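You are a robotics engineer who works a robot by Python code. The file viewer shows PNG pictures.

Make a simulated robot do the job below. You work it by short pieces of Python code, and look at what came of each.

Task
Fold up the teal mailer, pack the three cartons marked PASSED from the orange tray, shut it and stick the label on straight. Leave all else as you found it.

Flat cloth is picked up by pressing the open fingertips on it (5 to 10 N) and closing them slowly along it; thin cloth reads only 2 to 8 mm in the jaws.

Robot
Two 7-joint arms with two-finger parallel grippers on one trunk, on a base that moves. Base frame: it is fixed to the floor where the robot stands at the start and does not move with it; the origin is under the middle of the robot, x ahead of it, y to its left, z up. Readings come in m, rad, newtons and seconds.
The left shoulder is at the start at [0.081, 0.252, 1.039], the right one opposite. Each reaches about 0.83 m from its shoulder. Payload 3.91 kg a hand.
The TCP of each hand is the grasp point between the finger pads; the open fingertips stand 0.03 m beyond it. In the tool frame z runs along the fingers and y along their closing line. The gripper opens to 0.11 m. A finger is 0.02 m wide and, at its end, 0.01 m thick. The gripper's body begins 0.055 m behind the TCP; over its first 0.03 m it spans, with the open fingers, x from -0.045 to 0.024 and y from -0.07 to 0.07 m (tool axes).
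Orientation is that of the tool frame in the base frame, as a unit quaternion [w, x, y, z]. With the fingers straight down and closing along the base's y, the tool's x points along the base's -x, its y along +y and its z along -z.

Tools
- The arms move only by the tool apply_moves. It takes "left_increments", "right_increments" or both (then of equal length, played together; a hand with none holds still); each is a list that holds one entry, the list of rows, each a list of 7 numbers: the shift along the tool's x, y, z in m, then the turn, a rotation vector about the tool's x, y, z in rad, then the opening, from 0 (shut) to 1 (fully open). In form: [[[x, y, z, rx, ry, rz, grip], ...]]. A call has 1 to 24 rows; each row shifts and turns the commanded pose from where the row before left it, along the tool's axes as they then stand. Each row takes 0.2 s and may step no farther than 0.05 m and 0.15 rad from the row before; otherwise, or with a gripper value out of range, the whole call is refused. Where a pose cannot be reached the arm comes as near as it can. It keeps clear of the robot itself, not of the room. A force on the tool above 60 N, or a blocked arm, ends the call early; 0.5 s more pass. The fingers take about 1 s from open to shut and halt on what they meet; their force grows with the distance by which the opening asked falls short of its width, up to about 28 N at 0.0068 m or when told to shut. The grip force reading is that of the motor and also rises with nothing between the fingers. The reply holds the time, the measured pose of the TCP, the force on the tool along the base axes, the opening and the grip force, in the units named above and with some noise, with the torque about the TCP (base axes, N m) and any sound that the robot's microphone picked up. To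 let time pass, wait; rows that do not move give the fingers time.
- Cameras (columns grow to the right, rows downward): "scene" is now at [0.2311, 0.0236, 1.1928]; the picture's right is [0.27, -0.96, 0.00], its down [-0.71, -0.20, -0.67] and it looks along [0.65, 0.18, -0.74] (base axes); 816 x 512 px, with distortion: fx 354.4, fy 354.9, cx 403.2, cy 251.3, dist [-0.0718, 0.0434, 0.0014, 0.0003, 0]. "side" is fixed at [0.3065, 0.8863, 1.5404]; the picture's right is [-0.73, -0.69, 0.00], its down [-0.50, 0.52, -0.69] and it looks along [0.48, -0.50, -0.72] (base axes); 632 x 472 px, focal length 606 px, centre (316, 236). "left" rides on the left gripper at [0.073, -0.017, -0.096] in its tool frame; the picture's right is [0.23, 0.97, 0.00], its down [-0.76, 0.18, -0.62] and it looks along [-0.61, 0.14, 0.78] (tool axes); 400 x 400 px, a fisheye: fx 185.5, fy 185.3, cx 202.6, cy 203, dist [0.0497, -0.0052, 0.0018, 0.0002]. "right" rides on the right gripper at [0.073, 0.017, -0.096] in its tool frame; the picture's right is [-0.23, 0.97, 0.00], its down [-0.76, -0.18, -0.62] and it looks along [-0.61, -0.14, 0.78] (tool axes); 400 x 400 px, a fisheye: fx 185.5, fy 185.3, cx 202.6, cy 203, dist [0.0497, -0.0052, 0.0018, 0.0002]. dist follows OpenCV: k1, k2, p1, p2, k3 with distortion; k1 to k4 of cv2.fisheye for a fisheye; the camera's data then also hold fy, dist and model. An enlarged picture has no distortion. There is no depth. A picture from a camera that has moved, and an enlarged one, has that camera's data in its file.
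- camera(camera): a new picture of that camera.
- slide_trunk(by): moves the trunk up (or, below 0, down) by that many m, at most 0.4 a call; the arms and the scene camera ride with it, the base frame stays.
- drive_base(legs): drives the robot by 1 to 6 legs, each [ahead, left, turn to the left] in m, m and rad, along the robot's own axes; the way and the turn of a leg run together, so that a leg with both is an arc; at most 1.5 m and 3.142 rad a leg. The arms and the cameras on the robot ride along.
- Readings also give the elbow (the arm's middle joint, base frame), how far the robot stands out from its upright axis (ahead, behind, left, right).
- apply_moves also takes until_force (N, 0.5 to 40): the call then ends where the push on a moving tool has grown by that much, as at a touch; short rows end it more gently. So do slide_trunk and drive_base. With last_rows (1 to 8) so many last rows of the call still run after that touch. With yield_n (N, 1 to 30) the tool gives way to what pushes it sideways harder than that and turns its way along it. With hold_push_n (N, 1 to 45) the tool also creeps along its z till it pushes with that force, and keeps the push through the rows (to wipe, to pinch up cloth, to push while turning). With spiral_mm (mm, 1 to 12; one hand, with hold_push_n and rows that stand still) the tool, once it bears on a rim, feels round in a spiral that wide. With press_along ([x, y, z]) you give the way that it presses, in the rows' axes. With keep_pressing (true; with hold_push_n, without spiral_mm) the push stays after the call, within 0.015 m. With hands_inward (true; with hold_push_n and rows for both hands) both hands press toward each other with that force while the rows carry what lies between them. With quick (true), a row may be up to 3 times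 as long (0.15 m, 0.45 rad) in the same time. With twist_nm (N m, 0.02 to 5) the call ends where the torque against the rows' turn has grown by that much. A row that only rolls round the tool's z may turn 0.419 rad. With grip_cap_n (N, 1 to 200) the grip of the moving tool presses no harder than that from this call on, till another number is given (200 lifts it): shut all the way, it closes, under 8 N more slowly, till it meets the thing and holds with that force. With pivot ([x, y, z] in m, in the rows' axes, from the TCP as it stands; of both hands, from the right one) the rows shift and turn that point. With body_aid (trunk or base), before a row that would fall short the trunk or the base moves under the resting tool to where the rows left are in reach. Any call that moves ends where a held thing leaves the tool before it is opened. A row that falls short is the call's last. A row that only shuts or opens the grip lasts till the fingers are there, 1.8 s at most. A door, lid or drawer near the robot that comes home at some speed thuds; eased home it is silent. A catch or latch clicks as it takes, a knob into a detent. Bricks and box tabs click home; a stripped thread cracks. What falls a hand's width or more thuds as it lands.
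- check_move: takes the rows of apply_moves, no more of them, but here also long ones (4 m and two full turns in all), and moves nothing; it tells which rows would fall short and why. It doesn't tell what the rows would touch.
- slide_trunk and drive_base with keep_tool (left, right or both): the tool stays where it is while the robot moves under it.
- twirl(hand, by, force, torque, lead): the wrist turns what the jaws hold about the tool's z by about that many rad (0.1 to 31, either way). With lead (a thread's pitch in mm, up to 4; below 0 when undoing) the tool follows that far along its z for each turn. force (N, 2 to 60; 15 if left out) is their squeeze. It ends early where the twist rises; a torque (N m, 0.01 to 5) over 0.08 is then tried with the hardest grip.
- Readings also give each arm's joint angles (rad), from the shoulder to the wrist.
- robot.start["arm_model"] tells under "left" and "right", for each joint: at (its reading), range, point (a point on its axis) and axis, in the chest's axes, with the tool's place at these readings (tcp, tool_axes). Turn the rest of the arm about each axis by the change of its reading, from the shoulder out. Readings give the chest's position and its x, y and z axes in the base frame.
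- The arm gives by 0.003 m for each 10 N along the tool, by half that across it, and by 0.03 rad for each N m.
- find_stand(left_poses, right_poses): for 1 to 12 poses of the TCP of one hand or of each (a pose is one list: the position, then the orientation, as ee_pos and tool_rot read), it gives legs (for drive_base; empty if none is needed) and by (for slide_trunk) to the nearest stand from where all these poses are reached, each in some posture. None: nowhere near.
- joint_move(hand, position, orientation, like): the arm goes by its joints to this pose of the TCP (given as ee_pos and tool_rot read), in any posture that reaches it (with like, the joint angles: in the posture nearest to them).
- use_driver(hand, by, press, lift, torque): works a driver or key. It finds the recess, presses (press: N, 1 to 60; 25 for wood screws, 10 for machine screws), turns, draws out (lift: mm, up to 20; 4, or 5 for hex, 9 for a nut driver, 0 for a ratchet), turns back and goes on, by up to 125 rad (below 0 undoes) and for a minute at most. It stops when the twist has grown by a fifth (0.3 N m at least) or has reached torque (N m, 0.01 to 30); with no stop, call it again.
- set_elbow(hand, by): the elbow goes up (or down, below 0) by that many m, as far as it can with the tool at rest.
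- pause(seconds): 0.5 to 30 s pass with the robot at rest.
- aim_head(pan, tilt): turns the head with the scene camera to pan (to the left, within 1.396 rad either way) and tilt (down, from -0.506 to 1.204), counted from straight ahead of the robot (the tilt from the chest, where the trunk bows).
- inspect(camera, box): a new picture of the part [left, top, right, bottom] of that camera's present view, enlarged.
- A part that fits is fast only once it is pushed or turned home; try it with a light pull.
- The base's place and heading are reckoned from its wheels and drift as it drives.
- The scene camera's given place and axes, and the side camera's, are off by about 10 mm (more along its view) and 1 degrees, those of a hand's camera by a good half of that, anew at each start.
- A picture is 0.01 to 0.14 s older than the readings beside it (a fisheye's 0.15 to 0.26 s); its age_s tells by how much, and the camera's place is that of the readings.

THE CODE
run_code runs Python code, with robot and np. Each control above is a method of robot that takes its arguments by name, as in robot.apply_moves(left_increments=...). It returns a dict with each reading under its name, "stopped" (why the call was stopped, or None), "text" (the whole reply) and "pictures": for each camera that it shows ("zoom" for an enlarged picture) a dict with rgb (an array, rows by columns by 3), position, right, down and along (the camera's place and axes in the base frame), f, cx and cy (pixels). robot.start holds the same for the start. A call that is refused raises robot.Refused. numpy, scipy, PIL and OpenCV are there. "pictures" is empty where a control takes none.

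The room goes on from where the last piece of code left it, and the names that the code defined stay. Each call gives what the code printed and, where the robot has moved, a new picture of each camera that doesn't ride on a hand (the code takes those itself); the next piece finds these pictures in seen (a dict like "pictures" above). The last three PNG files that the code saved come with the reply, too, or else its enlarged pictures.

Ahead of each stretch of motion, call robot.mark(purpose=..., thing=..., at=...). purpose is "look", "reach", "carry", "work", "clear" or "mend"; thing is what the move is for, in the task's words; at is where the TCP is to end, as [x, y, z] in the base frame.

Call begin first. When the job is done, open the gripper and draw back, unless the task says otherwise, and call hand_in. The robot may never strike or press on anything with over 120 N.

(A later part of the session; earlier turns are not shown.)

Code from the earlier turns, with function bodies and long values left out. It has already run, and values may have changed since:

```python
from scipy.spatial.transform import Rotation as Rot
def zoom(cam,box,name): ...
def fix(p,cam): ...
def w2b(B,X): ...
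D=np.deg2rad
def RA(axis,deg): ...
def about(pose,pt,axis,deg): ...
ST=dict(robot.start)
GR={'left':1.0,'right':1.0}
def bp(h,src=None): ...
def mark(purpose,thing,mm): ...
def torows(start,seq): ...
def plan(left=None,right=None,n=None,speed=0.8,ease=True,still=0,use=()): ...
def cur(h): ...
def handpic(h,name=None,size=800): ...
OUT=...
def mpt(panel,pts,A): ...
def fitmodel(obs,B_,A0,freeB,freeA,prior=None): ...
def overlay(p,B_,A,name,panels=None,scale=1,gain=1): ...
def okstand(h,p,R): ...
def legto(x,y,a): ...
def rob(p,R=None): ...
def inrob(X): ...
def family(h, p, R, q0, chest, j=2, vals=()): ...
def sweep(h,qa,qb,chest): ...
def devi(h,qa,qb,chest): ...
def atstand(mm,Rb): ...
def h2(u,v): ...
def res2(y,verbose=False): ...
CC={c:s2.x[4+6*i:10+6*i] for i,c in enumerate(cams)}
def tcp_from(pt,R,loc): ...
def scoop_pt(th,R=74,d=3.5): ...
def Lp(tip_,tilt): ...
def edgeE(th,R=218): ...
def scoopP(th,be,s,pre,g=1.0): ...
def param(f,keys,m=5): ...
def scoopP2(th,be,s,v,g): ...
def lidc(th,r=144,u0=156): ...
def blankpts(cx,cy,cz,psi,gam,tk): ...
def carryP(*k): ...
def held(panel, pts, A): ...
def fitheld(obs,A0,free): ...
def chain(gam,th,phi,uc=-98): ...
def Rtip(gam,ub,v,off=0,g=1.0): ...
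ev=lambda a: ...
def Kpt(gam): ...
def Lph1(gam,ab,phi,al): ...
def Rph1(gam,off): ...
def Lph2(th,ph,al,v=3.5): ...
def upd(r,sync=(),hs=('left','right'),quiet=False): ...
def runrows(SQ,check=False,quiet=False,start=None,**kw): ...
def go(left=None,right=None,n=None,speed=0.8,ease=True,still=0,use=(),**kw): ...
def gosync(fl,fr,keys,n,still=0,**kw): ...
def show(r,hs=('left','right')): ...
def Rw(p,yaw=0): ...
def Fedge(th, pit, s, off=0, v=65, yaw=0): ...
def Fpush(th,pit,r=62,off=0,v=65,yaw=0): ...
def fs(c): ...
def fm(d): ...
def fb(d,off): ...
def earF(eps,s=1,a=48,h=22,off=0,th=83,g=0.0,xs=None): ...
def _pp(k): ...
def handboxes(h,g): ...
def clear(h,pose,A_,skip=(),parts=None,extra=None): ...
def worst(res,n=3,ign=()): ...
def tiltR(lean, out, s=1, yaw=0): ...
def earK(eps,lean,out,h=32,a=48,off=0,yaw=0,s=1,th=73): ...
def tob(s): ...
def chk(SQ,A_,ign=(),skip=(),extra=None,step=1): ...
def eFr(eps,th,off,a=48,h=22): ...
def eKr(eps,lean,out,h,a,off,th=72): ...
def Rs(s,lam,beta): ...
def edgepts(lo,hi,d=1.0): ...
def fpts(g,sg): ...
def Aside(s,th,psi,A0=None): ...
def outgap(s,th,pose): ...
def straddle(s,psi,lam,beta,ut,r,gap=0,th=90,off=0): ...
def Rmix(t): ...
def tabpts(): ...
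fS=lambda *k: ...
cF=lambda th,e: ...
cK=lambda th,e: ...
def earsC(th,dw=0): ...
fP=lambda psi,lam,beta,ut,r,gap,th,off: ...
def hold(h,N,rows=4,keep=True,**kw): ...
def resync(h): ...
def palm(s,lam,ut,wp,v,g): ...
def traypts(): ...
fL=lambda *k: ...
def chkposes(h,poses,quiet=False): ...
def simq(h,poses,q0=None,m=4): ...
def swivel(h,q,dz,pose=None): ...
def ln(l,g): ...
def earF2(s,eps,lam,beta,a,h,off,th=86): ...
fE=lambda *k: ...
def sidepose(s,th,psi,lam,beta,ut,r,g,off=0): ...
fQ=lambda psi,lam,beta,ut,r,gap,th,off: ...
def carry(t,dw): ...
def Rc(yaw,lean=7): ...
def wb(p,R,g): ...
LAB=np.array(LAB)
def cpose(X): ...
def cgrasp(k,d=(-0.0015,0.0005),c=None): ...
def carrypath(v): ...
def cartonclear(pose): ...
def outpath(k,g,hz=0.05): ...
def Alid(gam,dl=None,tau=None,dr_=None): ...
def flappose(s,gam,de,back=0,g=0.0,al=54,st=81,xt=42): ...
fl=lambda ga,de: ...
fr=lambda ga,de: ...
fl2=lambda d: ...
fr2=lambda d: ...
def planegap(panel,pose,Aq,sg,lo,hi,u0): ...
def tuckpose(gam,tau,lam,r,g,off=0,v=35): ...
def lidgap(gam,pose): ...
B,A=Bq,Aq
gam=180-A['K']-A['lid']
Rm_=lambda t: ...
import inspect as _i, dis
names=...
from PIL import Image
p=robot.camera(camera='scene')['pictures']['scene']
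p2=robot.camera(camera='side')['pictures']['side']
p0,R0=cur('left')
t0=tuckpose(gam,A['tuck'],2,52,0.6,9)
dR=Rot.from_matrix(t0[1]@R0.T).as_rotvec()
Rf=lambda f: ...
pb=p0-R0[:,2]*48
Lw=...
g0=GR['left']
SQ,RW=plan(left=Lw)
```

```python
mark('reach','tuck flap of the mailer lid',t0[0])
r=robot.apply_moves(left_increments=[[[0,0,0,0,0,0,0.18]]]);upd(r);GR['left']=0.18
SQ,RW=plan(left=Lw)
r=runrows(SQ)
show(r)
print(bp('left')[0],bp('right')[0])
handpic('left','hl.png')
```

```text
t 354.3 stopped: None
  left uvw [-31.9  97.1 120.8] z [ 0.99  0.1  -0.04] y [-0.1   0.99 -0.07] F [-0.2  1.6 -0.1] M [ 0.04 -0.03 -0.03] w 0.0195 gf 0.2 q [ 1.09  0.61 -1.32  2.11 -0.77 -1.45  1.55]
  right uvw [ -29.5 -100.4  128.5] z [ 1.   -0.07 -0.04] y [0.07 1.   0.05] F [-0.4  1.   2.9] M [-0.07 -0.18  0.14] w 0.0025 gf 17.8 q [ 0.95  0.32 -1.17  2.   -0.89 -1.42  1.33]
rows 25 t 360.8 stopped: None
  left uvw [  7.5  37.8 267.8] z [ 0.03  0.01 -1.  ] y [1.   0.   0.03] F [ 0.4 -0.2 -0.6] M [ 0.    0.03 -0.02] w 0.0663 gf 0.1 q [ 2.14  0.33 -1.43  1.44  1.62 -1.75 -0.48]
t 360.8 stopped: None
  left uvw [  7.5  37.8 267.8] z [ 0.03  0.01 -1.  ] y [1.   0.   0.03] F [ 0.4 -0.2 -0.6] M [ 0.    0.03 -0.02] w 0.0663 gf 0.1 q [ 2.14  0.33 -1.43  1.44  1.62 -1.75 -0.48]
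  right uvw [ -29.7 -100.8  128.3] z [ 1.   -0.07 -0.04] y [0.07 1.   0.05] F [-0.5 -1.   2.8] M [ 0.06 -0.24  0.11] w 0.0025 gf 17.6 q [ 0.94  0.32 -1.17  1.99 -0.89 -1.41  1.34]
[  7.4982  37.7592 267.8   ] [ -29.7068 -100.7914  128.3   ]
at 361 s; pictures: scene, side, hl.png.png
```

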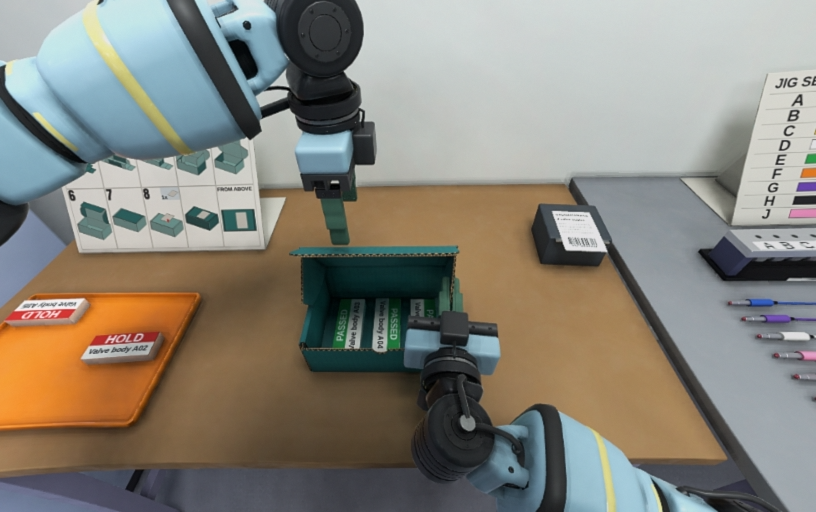

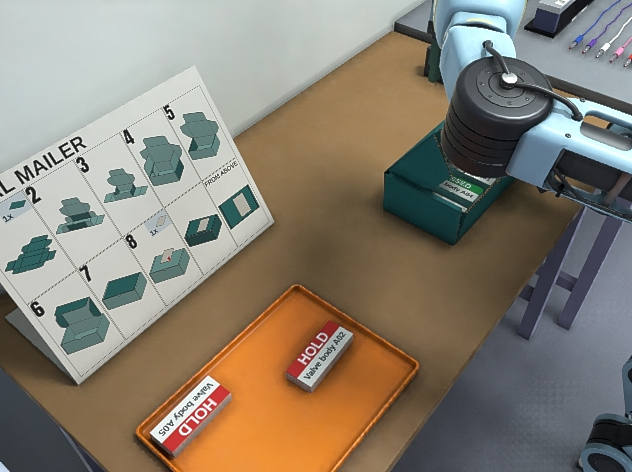

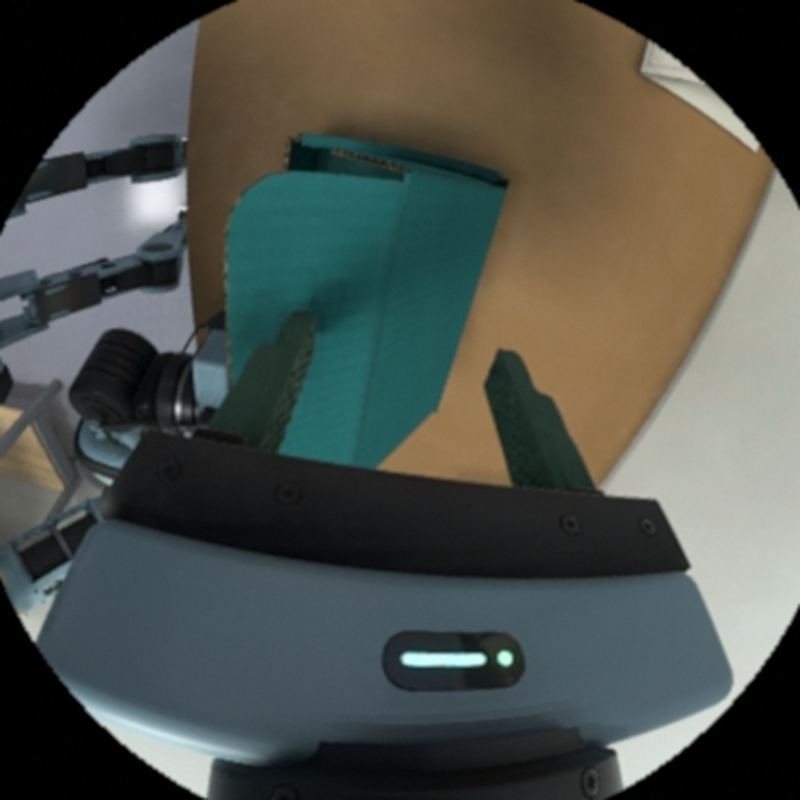

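```python
KT=[(gam,A['tuck'],2,52,0.6,9),(gam,36,2,52,0.6,-1),(gam,58,1,52,0.6,-1.5),(gam,80,0,52,0.6,-1.5),(gam,100,-3,52,0.57,-1.5)]
for k in KT:
    p=tuckpose(*k);Aq=Alid(gam,None,k[1]);print(np.round(k,1),p[0].round(1),'lidgap',round(lidgap(gam,p),1),'tip',mpt('tuck',[(375,0,0)],Aq).round(0),worst(clear('left',p,Aq),4))
print(mpt('lid',[(156,0,-3),(300,0,-3)],A))
```

```text
[54.7 17.1  2.  52.   0.6  9. ] [  6.3  35.  271.4] lidgap 99 tip [[-58.   0. 242.]] [('tuck/f-', 9), ('tuck/f-2', 25), ('lid/f-', 50), ('tuck/f+', 58)]
[54.7 36.   2.  52.   0.6 -1. ] [ -9.4  35.  247.6] lidgap 33.7 tip [[-69.   0. 220.]] [('tuck/f-', -1), ('tuck/f-2', 21), ('lid/f+', 29), ('tuck/f+', 29)]
[54.7 58.   1.  52.   0.6 -1.5] [-12.3  35.  225.3] lidgap 13.1 tip [[-73.   0. 192.]] [('tuck/f-', -1), ('lid/f+', 14), ('tuck/f+', 18), ('tuck/f-2', 24)]
[54.7 80.   0.  52.   0.6 -1.5] [ -7.8  35.  207.2] lidgap 5.5 tip [[-65.   0. 164.]] [('tuck/f-', -1), ('lid/f+', 6), ('lid/f+2', 20), ('tuck/f-2', 21)]
[ 54.7 100.   -3.   52.    0.6  -1.5] [  0.7  35.  191.2] lidgap -0.3 tip [[-50.   0. 143.]] [('tuck/f-', -1), ('lid/f+', 0), ('tuck/f-2', 15), ('lid/f+2', 16)]
[[ 86.6238   0.      80.7394]
 [  3.4443   0.     198.2859]]
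at 361 s; pictures: none, as the robot has not moved
```

```python
pend=tuckpose(*KT[-1])
mark('work','tuck flap of the mailer lid',pend[0])
r=gosync(tuckpose,None,KT,13,still=2)
show(r)
handpic('left','hl');handpic('right','hr')
```

```text
rows 15 t 363.8 stopped: None
  left uvw [  1.7  36.7 191.4] z [-0.05  0.   -1.  ] y [ 1.    0.   -0.05] F [-0.7  0.2  5. ] M [ 0.02  0.12 -0.04] w 0.063 gf 1.3 q [ 2.04  0.33 -1.49  1.43  1.61 -1.68 -0.49]
t 363.8 stopped: None
  left uvw [  1.7  36.7 191.4] z [-0.05  0.   -1.  ] y [ 1.    0.   -0.05] F [-0.7  0.2  5. ] M [ 0.02  0.12 -0.04] w 0.063 gf 1.3 q [ 2.04  0.33 -1.49  1.43  1.61 -1.68 -0.49]
  right uvw [ -26.8 -100.5  126.8] z [ 1.   -0.07 -0.05] y [0.08 1.   0.04] F [ 1.4 -1.3 -1.2] M [-0.1   0.09 -0.1 ] w 0.0025 gf 17.9 q [ 0.95  0.32 -1.17  2.   -0.88 -1.42  1.32]
at 364 s; pictures: scene, side, hl.png, hr.png
```

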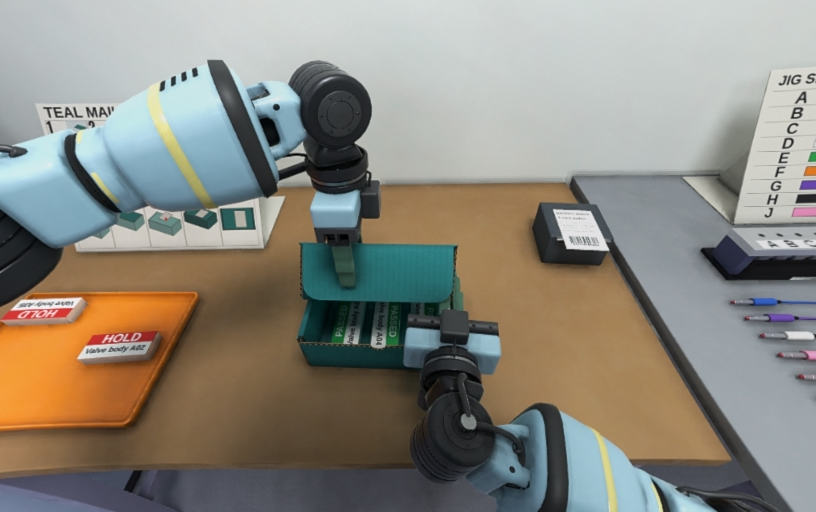

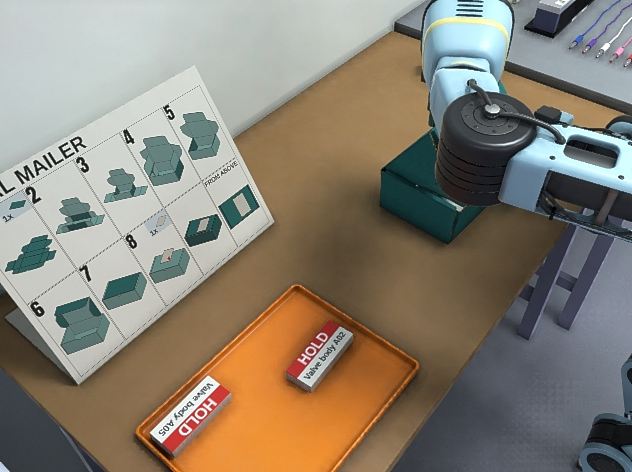

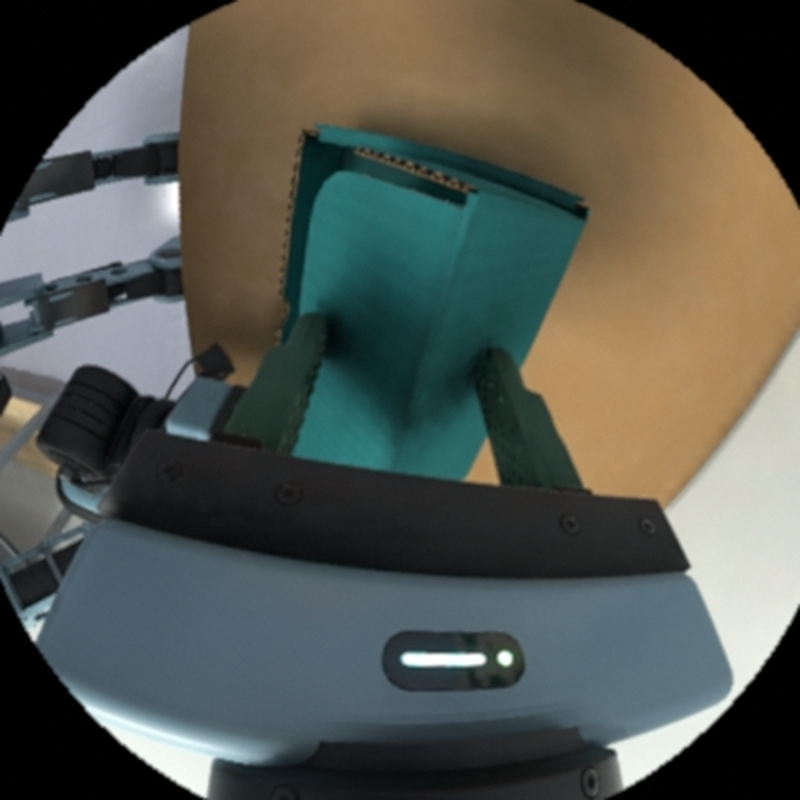

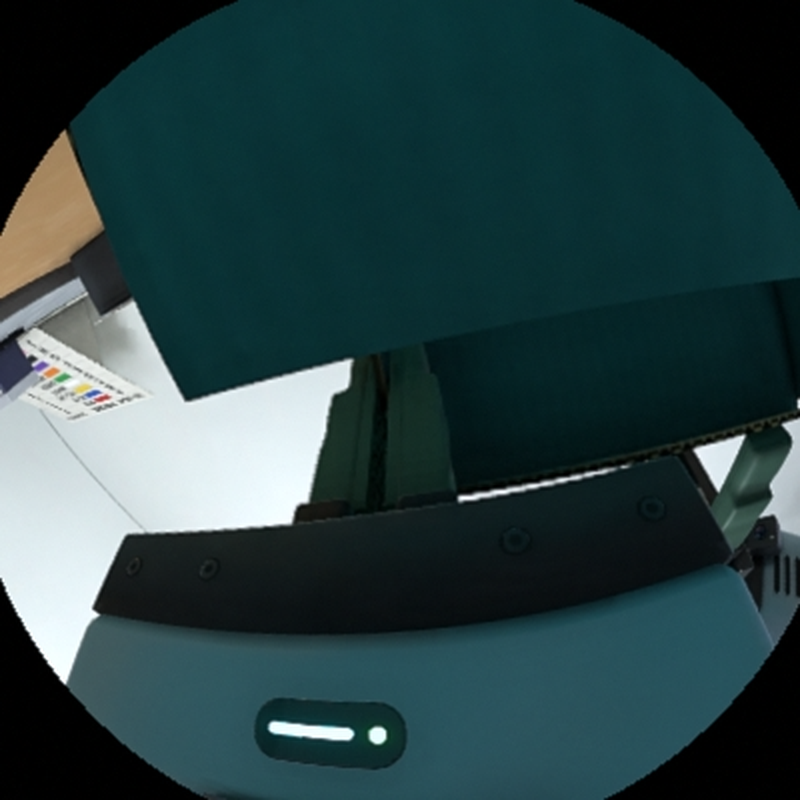

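```python
print(OUT['lid'],OUT['tuck'],OUT['F'],OUT['dL'],OUT['oL'],OUT['K'],sep='\n')
zs=zoom('scene',[275,215,495,385],'zs');zd=zoom('side',[360,110,520,260],'zd');zl=zoom('left',[120,40,320,240],'zl')
print(zs['rgb'].shape,zd['rgb'].shape,zl['rgb'].shape,CC.keys())
```

```text
[(156, -105), (300, -105), (300, 105), (156, 105)]
[(300, -100), (358, -100), (371, -95), (376, -82), (376, 82), (371, 95), (358, 100), (300, 100)]
[(-74, -113), (-155, -113), (-155, -10), (-144, 0), (-155, 10), (-155, 113), (-74, 113)]
[(157, 105), (160, 120), (168, 135), (181, 149), (197, 162), (218, 176.3), (268, 176.5), (293, 105)]
[(-75, 116), (-75, 197.5), (75, 197.5), (75, 116)]
[(74, -113), (156, -113), (156, 113), (74, 113)]
(510, 816, 3) (472, 632, 3) (400, 400, 3) dict_keys(['scene', 'side', 'left', 'right'])
at 364 s; pictures: zs.png, zd.png, zl.png
```

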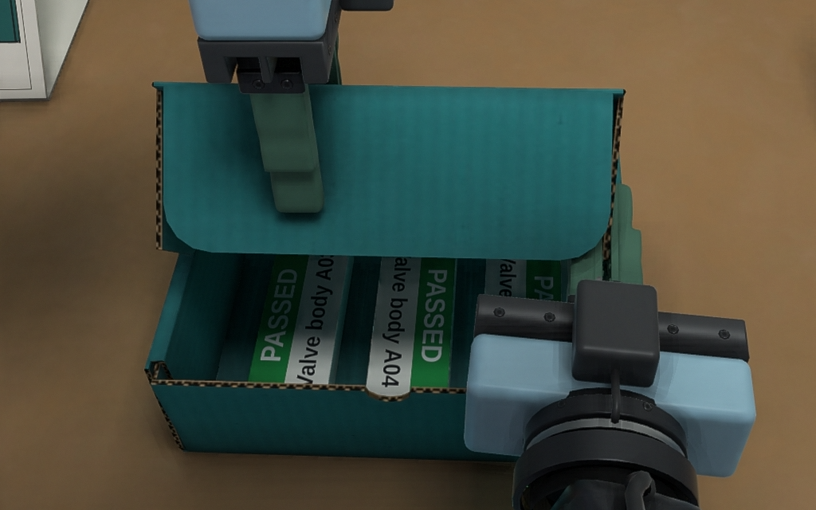

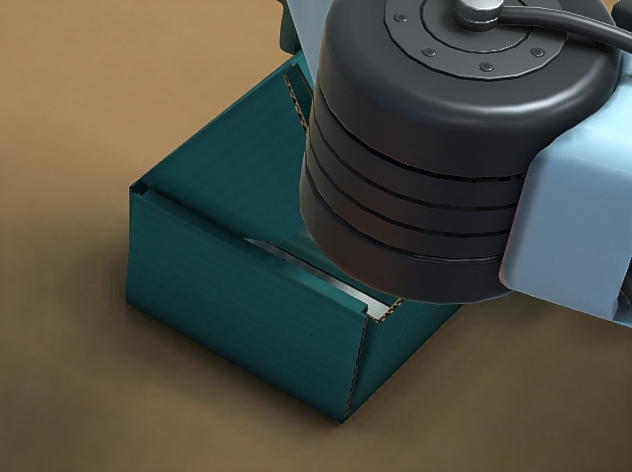

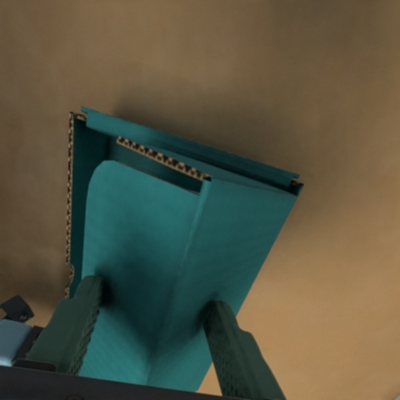

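```python
ps=fix(zs,'scene');pd=fix(zd,'side');pl=fix(zl,'left')
obs=[(ps,'lid',(300,105,-3),(153,84)),(ps,'lid',(300,-105,-3),(626,91)),(ps,'F',(-155,113,-1.5),(150,381)),(ps,'F',(-144,0,-1.5),(388,397)),(ps,'F',(-75,113,-3),(182,449)),
(ps,'tuck',(376,82,-3),(210,251)),(ps,'tuck',(376,-82,-3),(568,259)),
(pl,'F',(-155,113,-1.5),(72,114)),(pl,'lid',(300,105,-3),(210,178)),(pl,'oL',(-75,197.5,-3),(83,107)),(pl,'oL',(75,197.5,-3),(299,175)),(pl,'F',(-144,0,-1.5),(72,272)),
(pd,'oL',(75,197.5,-3),(130,190)),(pd,'oL',(75,116,-3),(127,303)),(pd,'oL',(-75,116,-3),(341,423))]
B2,A2=fitmodel(obs,B,dict(A,tuck=100),[0,1,2],['K','lid','tuck','F'],prior=2)
print('gam',180-A2['K']-A2['lid'],(w2b(B,np.r_[B2[:2],B2[3]])*1000).round(1),np.degrees(B2[2]-B[2]))
overlay(ps,B2,A2,'o1',['lid','tuck','F','dL','dR','oL'],1.5,1.3);overlay(pl,B2,A2,'o2',['lid','tuck','F','dL','oL','K'],2,1.3)
```

```text
B [0.7155 0.1183 0.0479 0.782 ] {'K': 83.5, 'lid': 43.5, 'tuck': 109.6, 'F': 84.1} sd [0.    0.    0.002 0.528 0.761 0.754 0.287] res [[-1, 1], [-5, 1], [-2, -1], [0, 0], [4, 0], [-2, 1], [-4, 1], [-1, 0], [0, 7], [0, 1], [3, 2], [0, 2], [4, 6], [-4, -1], [1, 2]]
gam 52.98469815499672 [ 4.6 -0.3  0. ] -1.0313211672075935
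at 364 s; pictures: o1.png, o2.png
```

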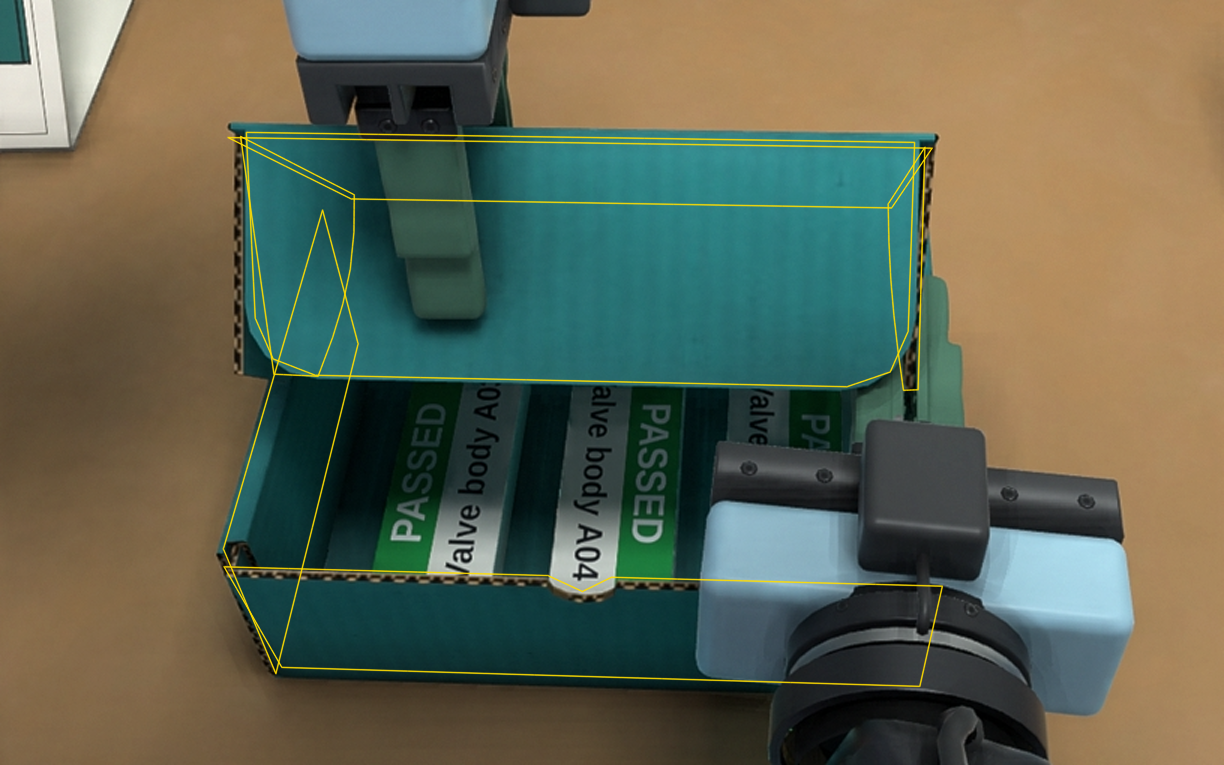

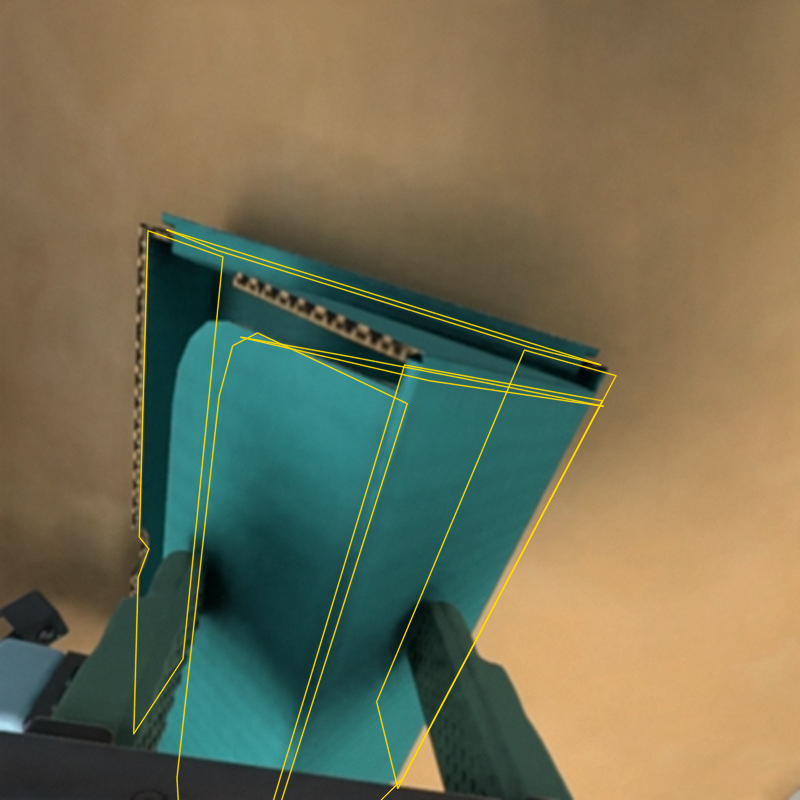

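```python
print(OUT['tuck'])
obs2=obs[:5]+obs[7:]+[(pl,'tuck',(300,100,-3),(200,194)),(pl,'tuck',(357,100,-3),(112,161)),(pl,'tuck',(375,82,-3),(87,193)),(ps,'tuck',(375,80,-3),(210,251))]
B2,A2=fitmodel(obs2,B,dict(A,tuck=98),[0,1,2],['K','lid','tuck','F'],prior=5)
print('gam',180-A2['K']-A2['lid'],(w2b(B,np.r_[B2[:2],B2[3]])*1000).round(1),np.degrees(B2[2]-B[2]))
overlay(pl,B2,A2,'o2',['lid','tuck','F','oL','K'],2,1.3)
Bold=B.copy();B=B2.copy();A=dict(A2);gam=180-A['K']-A['lid']
pL=bp('left')+(ST['left_opening']/0.11,) if 'left_opening' in ST else bp('left')+(0.57,)
print(pL[0],pL[2],'lidgap',lidgap(gam,pL),'tuckgap',planegap('tuck',pL,A,-1,0,76,300))
print(mpt('lid',[(156,0,-1.4),(300,0,-3)],A),mpt('tuck',[(375,0,-3)],A),mpt('F',[(-155,0,0)],A))
print(list(ST.keys()))
```

```text
[(300, -100), (358, -100), (371, -95), (376, -82), (376, 82), (371, 95), (358, 100), (300, 100)]
B [0.7155 0.1188 0.0479 0.782 ] {'K': 83.5, 'lid': 43.5, 'tuck': 102.9, 'F': 84.2} sd [0.    0.    0.002 0.495 0.726 0.594 0.29 ] res [[-2, 0], [-6, 0], [-3, -1], [-1, 0], [3, 0], [-1, -1], [1, 5], [0, 0], [4, 1], [0, 1], [3, 6], [-4, 0], [0, 3], [-2, 5], [-1, 0], [3, 1], [-4, 3]]
gam 53.031997347964335 [4.6 0.1 0. ] -1.0314994641500967
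[ -3.5164  36.538  191.4   ] 0.57 lidgap 0.5104228055912831 tuckgap 3.005204607423519
[[ 83.3422   0.      80.0661]
 [ -1.9766   0.     196.0802]] [[-52.7991   0.     138.7892]] [[-80.8564   0.      79.3214]]
['stopped', 'text', 't', 'left_ee_pos', 'left_tool_rot', 'left_force', 'left_moment', 'left_gripper_width', 'left_finger_force', 'left_joint angles', 'left_elbow', 'right_ee_pos', 'right_tool_rot', 'right_force', 'right_moment', 'right_gripper_width', 'right_finger_force', 'right_joint angles', 'right_elbow', 'trunk travel left (down, up)', 'robot x, y, heading', 'stands out', 'chest position', 'chest axes', 'head pan, tilt', 'pictures', 'arm_model', "left joints allow a turn about the tool's z of", "right joints allow a turn about the tool's z of", 'stopped in row 4 (right hand)', 'right_still pressing with', 'stopped in row 7 (left hand)', 'stopped in row 4 (left hand)', 'left hand out of reach, approached as far as the arm can', 'stopped in row 6 (left hand)', 'left_still pressing with', 'heard', 'left_mean force', 'right_mean force']
at 364 s; pictures: o2.png
```

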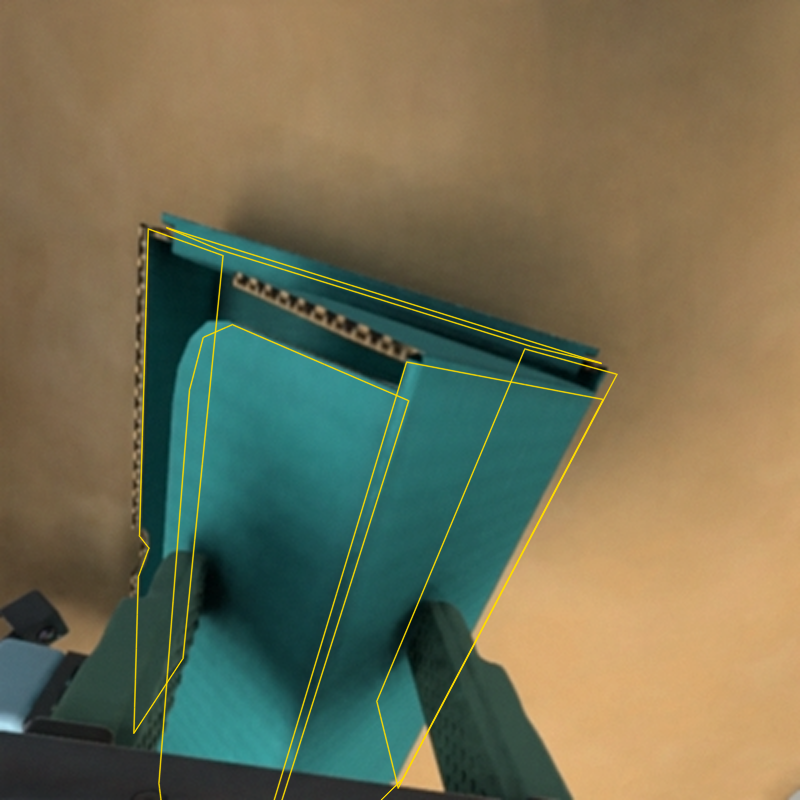

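```python
A['tuck']=99
am=robot.start['arm_model']['right']
print([ (np.round(j['range'],2).tolist()) for j in (am['joints'] if 'joints' in am else am)] if True else am)
print(LAB)
za=zoom('scene',[520,190,630,275],'za')
zb=zoom('scene',[140,175,270,250],'zb')
```

```text
Traceback (most recent call last):
  File "code189", line 4, in <module>
    print([ (np.round(j['range'],2).tolist()) for j in (am['joints'] if 'joints' in am else am)] if True else am)
                      ~^^^^^^^^^
TypeError: string indices must be integers, not 'str'
at 364 s; pictures: none, as the robot has not moved
```

```python
print({k:(np.round(v,2).tolist() if k=='range' else '..') for k,v in am.items()})
print(LAB)
za=zoom('scene',[520,190,630,275],'za')
zb=zoom('scene',[140,175,270,250],'zb')
```

```text
{'at': '..', 'range': [[-1.15, 2.97], [-0.4, 2.57], [-2.57, 2.57], [0.03, 2.51], [-2.86, 2.86], [-2.01, 2.01], [-3.0, 3.0]], 'point': '..', 'axis': '..', 'slides': '..', 'tcp': '..', 'tool_axes': '..'}
[[ 0.9695 -0.1977  0.8555]
 [ 0.9695 -0.2736  0.8552]
 [ 0.8564 -0.2746  0.8541]
 [ 0.8563 -0.1984  0.8541]]
at 364 s; pictures: za.png, zb.png
```

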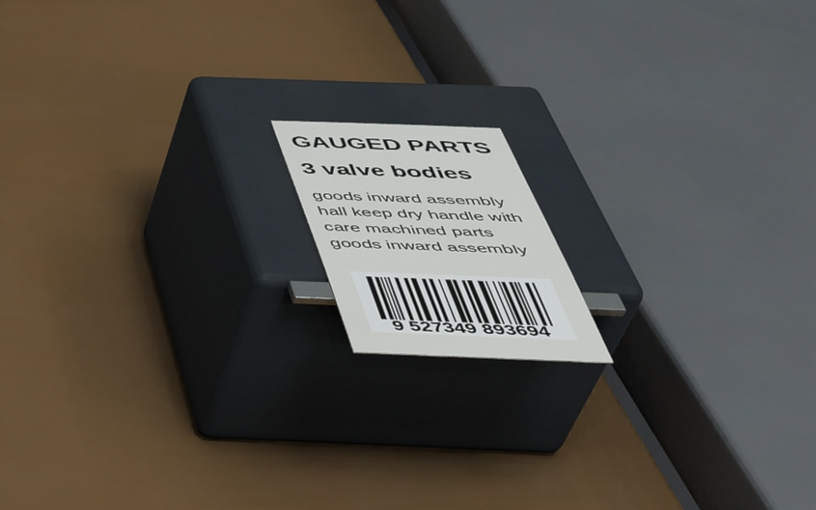

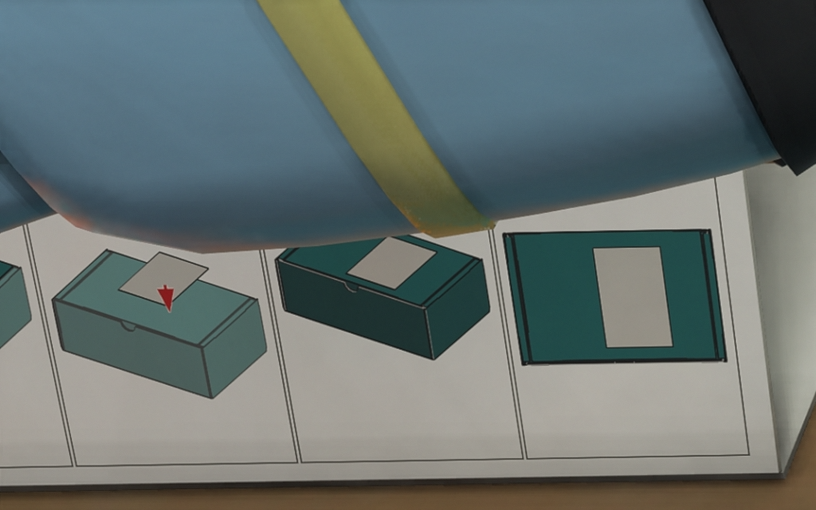

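```python
def Rlab(p,s,yaw=0):
    z=np.array([np.cos(D(p)),0,-np.sin(D(p))]);y=s*np.array([np.sin(D(p)),0,np.cos(D(p))]);return RA([0,0,1],yaw)@np.c_[np.cross(y,z),y,z]
lc=(LAB[2]+LAB[3])/2;lyaw=np.degrees(np.arctan2(*((LAB[0]+LAB[1]-LAB[2]-LAB[3])[[1,0]])));print(lc,lyaw)
p0,R0=cur('right');print(p0,bp('right')[0])
for s in (-1,1):
    Rg=Rlab(8,s,lyaw);tip=lc+np.array([0.019,0,0]);G=wb(tip-Rg[:,2]*0.03,Rg,0.25);P=wb(tip-Rg[:,2]*0.075,Rg,0.25)
    dR=Rot.from_matrix(P[1]@R0.T).as_rotvec();Rf=lambda f:Rot.from_rotvec(dR*f).as_matrix()@R0
    pb=p0-R0[:,2]*53+np.array([0,0,-9])
    Rw_=[(pb,R0,0.18),((-85,-165,124),Rf(0.1),0.2),((-45,-290,122),Rf(0.7),0.25),P,G,(G[0]+np.array([-30,0,50]),G[1]),((-40,-190,150),Rlab(8,s)),((-57,-19,105),Rlab(8,s))]
    print(s,P[0],G[0])
    for q,e,el in simq('right',Rw_,m=8): print(q.round(2),round(float(np.linalg.norm(e)),4),np.round(el,2))
    chkposes('right',Rw_)
```

```text
[ 0.8564 -0.2365  0.8541] 0.4324389219563625
[ -32.1612 -103.2244  125.8327] [ -29.54   -101.1739  126.8   ]
-1 [  68.5061 -359.5505   82.5285] [ 113.0319 -361.3481   76.2657]
[ 0.83  0.32 -1.21  2.11 -1.01 -1.47  1.28] 0.0 [ 0.39 -0.28  0.84]
[ 0.8   0.53 -1.15  2.25 -0.94 -1.42  1.16] 0.0 [ 0.38 -0.35  0.85]
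[ 0.96  0.99 -1.18  2.3  -0.66 -1.27  0.51] 0.0 [ 0.39 -0.47  0.96]
[ 1.16  1.   -1.22  1.87 -0.58 -0.93  0.21] 0.0 [ 0.42 -0.46  0.98]
[ 1.21  0.91 -1.21  1.69 -0.57 -0.83  0.21] 0.0 [ 0.44 -0.44  0.98]
[ 1.23  1.02 -1.19  1.91 -0.44 -0.93  0.11] 0.0 [ 0.43 -0.47  1.  ]
[ 1.16  0.7  -1.3   2.28 -0.56 -1.5  -0.17] 0.0 [ 0.46 -0.39  0.93]
[ 1.11  0.16 -1.4   1.87 -0.76 -1.59 -0.21] 0.0 [ 0.47 -0.22  0.87]
every row is in reach
1 [  68.5061 -359.5505   82.5285] [ 113.0319 -361.3481   76.2657]
[ 0.83  0.32 -1.21  2.11 -1.01 -1.47  1.28] 0.0 [ 0.39 -0.28  0.84]
[ 0.74  0.5  -1.09  2.25 -0.96 -1.39  1.43] 0.0 [ 0.37 -0.34  0.85]
[ 0.51  0.73 -0.62  2.3  -0.68 -1.06  2.34] 0.0 [ 0.32 -0.42  0.88]
[ 0.6   0.6  -0.36  1.87 -0.45 -0.63  2.63] 0.0 [ 0.34 -0.39  0.86]
[ 0.7   0.49 -0.31  1.69 -0.38 -0.53  2.48] 0.0 [ 0.37 -0.35  0.85]
[ 0.65  0.53 -0.25  1.91 -0.23 -0.68  2.34] 0.0 [ 0.36 -0.37  0.85]
[ 0.45  0.15 -0.49  2.28 -0.64 -0.96  2.2 ] 0.0 [ 0.29 -0.25  0.8 ]
[ 0.44 -0.22 -0.75  1.87 -1.18 -0.9   2.45] 0.0 [ 0.27 -0.12  0.81]
every row is in reach
at 364 s; pictures: scene, side
```

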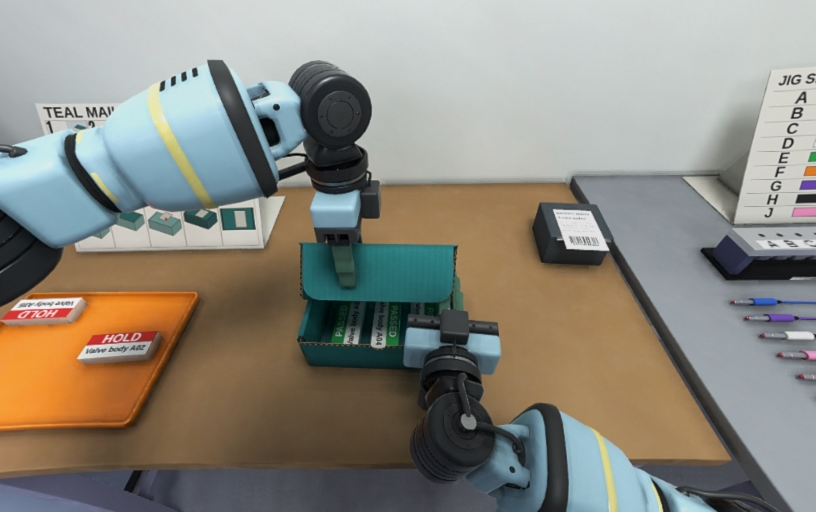

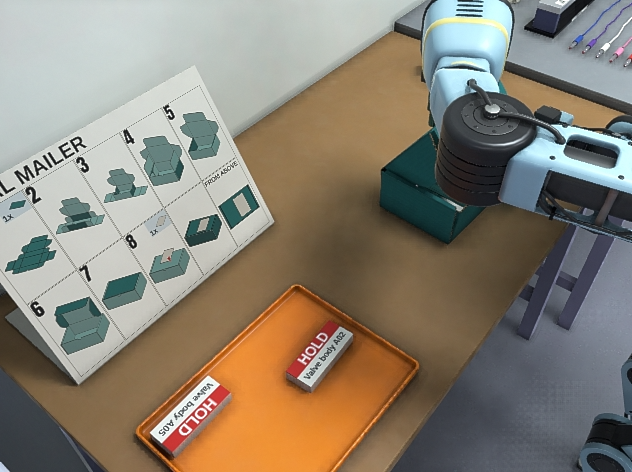

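```python
s=-1;Rg=Rlab(8,s,lyaw);tip=lc+np.array([0.019,0,0]);G=wb(tip-Rg[:,2]*0.03,Rg,0.25);P=wb(tip-Rg[:,2]*0.075,Rg,0.25)
p0,R0=cur('right');dR=Rot.from_matrix(P[1]@R0.T).as_rotvec();Rf=lambda f:Rot.from_rotvec(dR*f).as_matrix()@R0
pb=p0-R0[:,2]*55+np.array([0,-1,-10])
Rway=[(p0-R0[:,2]*25+np.array([0,0,-7]),R0,0.16),(pb,R0,0.16),((-88,-165,122),Rf(0.1),0.18),((-50,-285,122),Rf(0.68),0.22),((20,-350,98),Rf(0.97),0.25),P]
A['dR']=90;A['dL']=90
g0=GR['right'];GR['right']=0.16;SQ,RW=plan(right=Rway);GR['right']=g0
runrows(SQ,check=True);chk(SQ,A,extra={'table':tabpts()} if False else None)
def lowest(h,s):
    Q=np.concatenate([edgepts(*b) for k,b in handboxes(h,s[2]).items() if k!='wrist']);return (Q/1000@s[1].T+s[0])[:,2].min()
print([round((lowest('right',s_)-0.778)*1000) for s_ in SQ['right']])
```

```text
rows 20 step 0.75 every row is in reach
r 0 [ -50. -102.  121.] 0.16 [('dR/f-', 5), ('dR/f-2', 6), ('tuck/f+2', 7)]
r 1 [ -87. -101.  118.] 0.16 [('tuck/f+', 11), ('dR/f-', 16), ('dR/f+', 17)]
r 2 [ -88. -129.  120.] 0.17 [('dR/f+', 15), ('tuck/f+', 21), ('sR/f+', 26)]
r 3 [ -88. -167.  122.] 0.18 [('oR/f+2', 39), ('sR/f+2', 39), ('F/f+2', 41)]
r 4 [ -87. -186.  122.] 0.18 [('oR/f+2', 53), ('sR/f+2', 54), ('F/f+2', 56)]
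r 5 [ -85. -202.  122.] 0.19 [('F/body', 64), ('eFR/body', 65), ('oR/f+2', 68)]
r 6 [ -82. -216.  122.] 0.19 [('F/body', 69), ('eFR/body', 70), ('oR/body', 73)]
r 7 [ -79. -228.  122.] 0.2 [('F/body', 73), ('eFR/body', 74), ('oR/body', 76)]
r 8 [ -74. -239.  122.] 0.2 [('F/body', 77), ('eFR/body', 78), ('oR/body', 79)]
r 9 [ -69. -250.  122.] 0.21 [('F/body', 83), ('eFR/body', 83), ('oR/body', 84)]
r 10 [ -63. -260.  122.] 0.21 [('F/body', 91), ('oR/body', 92), ('eFR/body', 92)]
r 11 [ -57. -272.  122.] 0.22 [('oR/body', 102), ('F/body', 102), ('eFR/body', 103)]
r 12 [ -50. -285.  122.] 0.22 [('oR/body', 116), ('sR/body', 117), ('F/body', 117)]
r 13 [ -41. -299.  120.] 0.23 [('oR/body', 133), ('sR/body', 134), ('eFR/body', 135)]
r 14 [ -28. -316.  116.] 0.23 [('oR/box', 149), ('sR/box', 149), ('F/box', 151)]
r 15 [ -12. -332.  110.] 0.24 [('oR/box', 163), ('sR/box', 163), ('F/box', 166)]
r 16 [   7. -344.  102.] 0.25 [('oR/box', 176), ('sR/box', 176), ('F/box', 179)]
r 17 [  31. -353.   95.] 0.25 [('oR/box', 184), ('sR/box', 184), ('eFR/box', 187)]
r 18 [  56. -358.   87.] 0.25 [('oR/box', 189), ('sR/box', 189), ('oR/wrist', 191)]
r 19 [  69. -360.   83.] 0.25 [('oR/box', 191), ('sR/box', 191), ('oR/wrist', 192)]
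[28, 26, 27, 26, 24, 24, 24, 26, 29, 33, 38, 44, 51, 58, 57, 51, 46, 40, 33, 29]
at 364 s; pictures: scene, side
```

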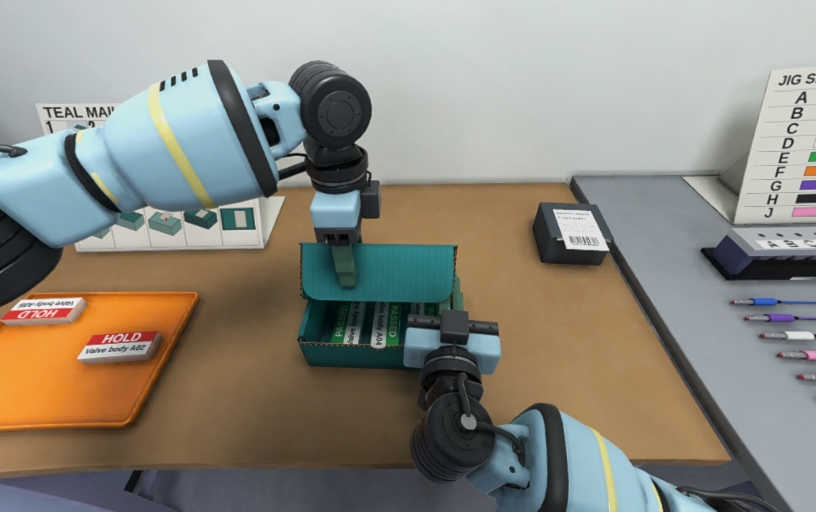

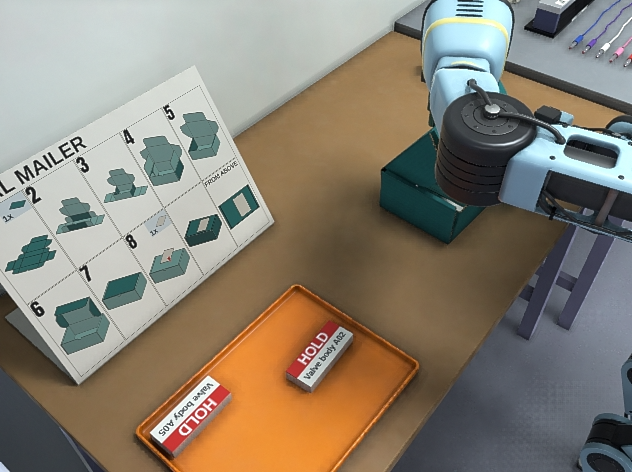

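```python
mark('clear','right dust flap of the mailer',Rway[2][0])
r=robot.apply_moves(right_increments=[[[0,0,0,0,0,0,0.16]]]);upd(r);GR['right']=0.16
r=go(right=Rway[:3],n=7)
show(r)
zs=zoom('scene',[275,215,495,385],'zs');zl=zoom('left',[120,40,320,240],'zl');handpic('right','hr')
```

```text
t 364.4 stopped: None
  left uvw [ -3.8  36.6 191.1] z [-0.05  0.   -1.  ] y [ 1.    0.02 -0.05] F [-2.5  0.5  3.5] M [ 0.    0.07 -0.05] w 0.063 gf 2.1 q [ 2.04  0.33 -1.49  1.44  1.6  -1.68 -0.49]
  right uvw [ -29.7 -101.2  127.2] z [ 1.   -0.06 -0.05] y [0.06 1.   0.04] F [ 1.  -0.8  0.1] M [-0.03  0.02  0.03] w 0.0178 gf 0.7 q [ 0.95  0.32 -1.17  2.   -0.88 -1.42  1.32]
rows 7 t 366.2 stopped: None
  right uvw [ -86.8 -161.8  123.9] z [ 1.   -0.05 -0.05] y [ 0.04  0.99 -0.11] F [ 0.2 -0.3  0.6] M [0.   0.04 0.02] w 0.0196 gf 0.1 q [ 0.86  0.54 -1.23  2.24 -0.92 -1.49  1.21]
t 366.2 stopped: None
  left uvw [ -4.9  35.8 190.2] z [-0.05  0.   -1.  ] y [ 1.    0.02 -0.05] F [-1.5 -0.5  2.4] M [-0.04  0.07 -0.03] w 0.063 gf 1.7 q [ 2.03  0.33 -1.49  1.43  1.6  -1.67 -0.49]
  right uvw [ -86.8 -161.8  123.9] z [ 1.   -0.05 -0.05] y [ 0.04  0.99 -0.11] F [ 0.2 -0.3  0.6] M [0.   0.04 0.02] w 0.0196 gf 0.1 q [ 0.86  0.54 -1.23  2.24 -0.92 -1.49  1.21]
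at 366 s; pictures: scene, side, zs.png, zl.png, hr.png
```

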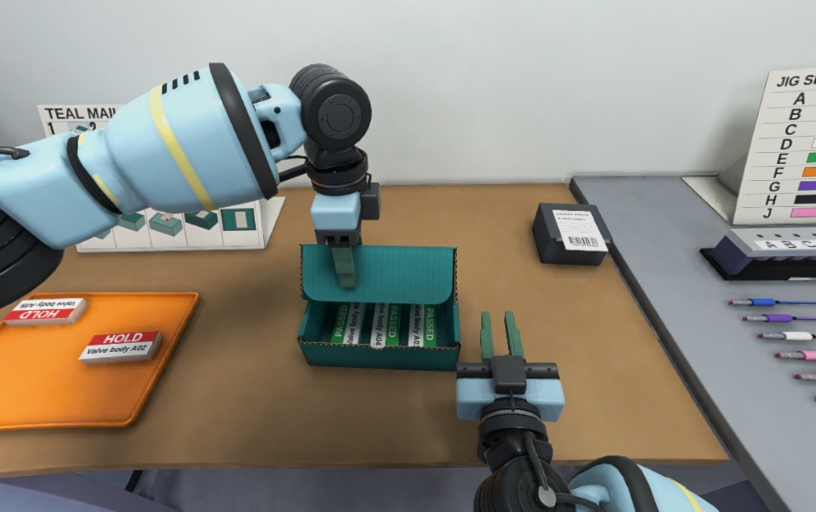

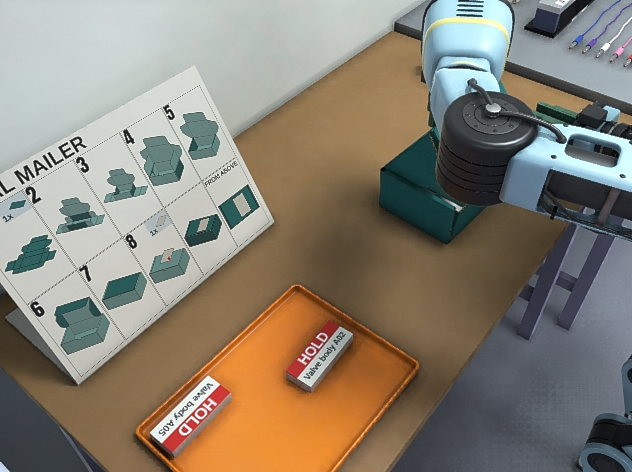

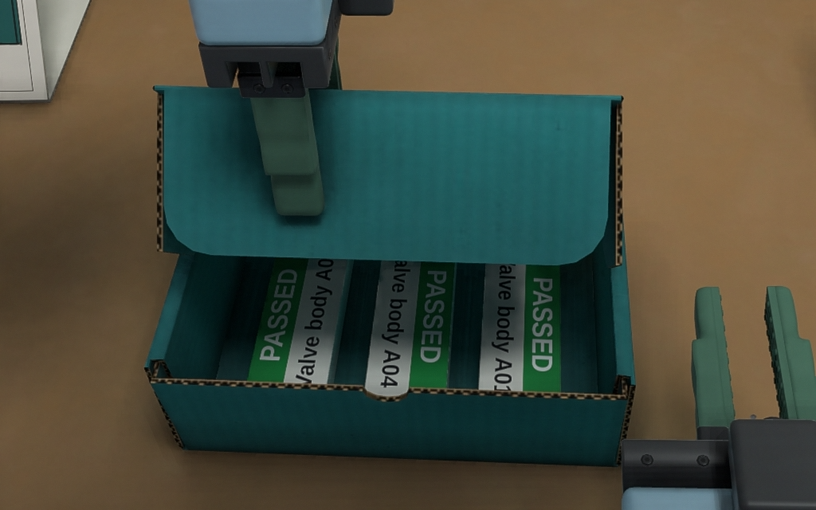

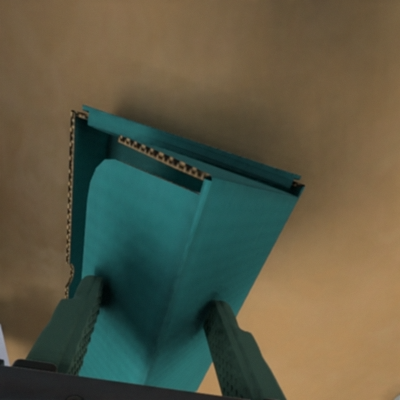

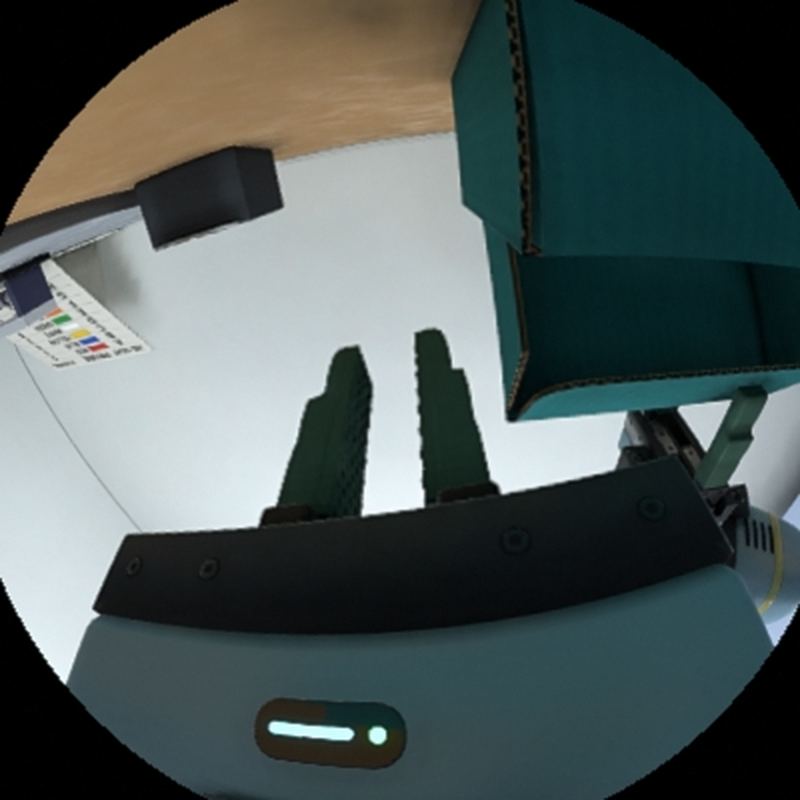

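```python
H=np.array([83.,0,80.]);pend=cur('left');print(pend[0])
fl=lambda x:about(pend,H,[0,1,0],-x)+(0.57,)
mark('work','lid of the mailer',fl(18)[0])
r=gosync(fl,None,[(0,),(9,),(18,)],7,still=2)
zs=zoom('scene',[275,215,495,385],'zs');handpic('left','hl');handpic('right','hr')
```

```text
[ -4.5046  34.7823 191.1629]
rows 9 t 368.0 stopped: None
  left uvw [-35.3  36.9 159.2] z [ 0.26  0.   -0.97] y [0.97 0.02 0.26] F [-0.1  0.   3.9] M [ 0.01 -0.02 -0.05] w 0.0633 gf 1.9 q [ 1.99  0.46 -1.56  1.83  1.28 -1.52 -0.22]
at 368 s; pictures: scene, side, zs.png, hl.png, hr.png
```

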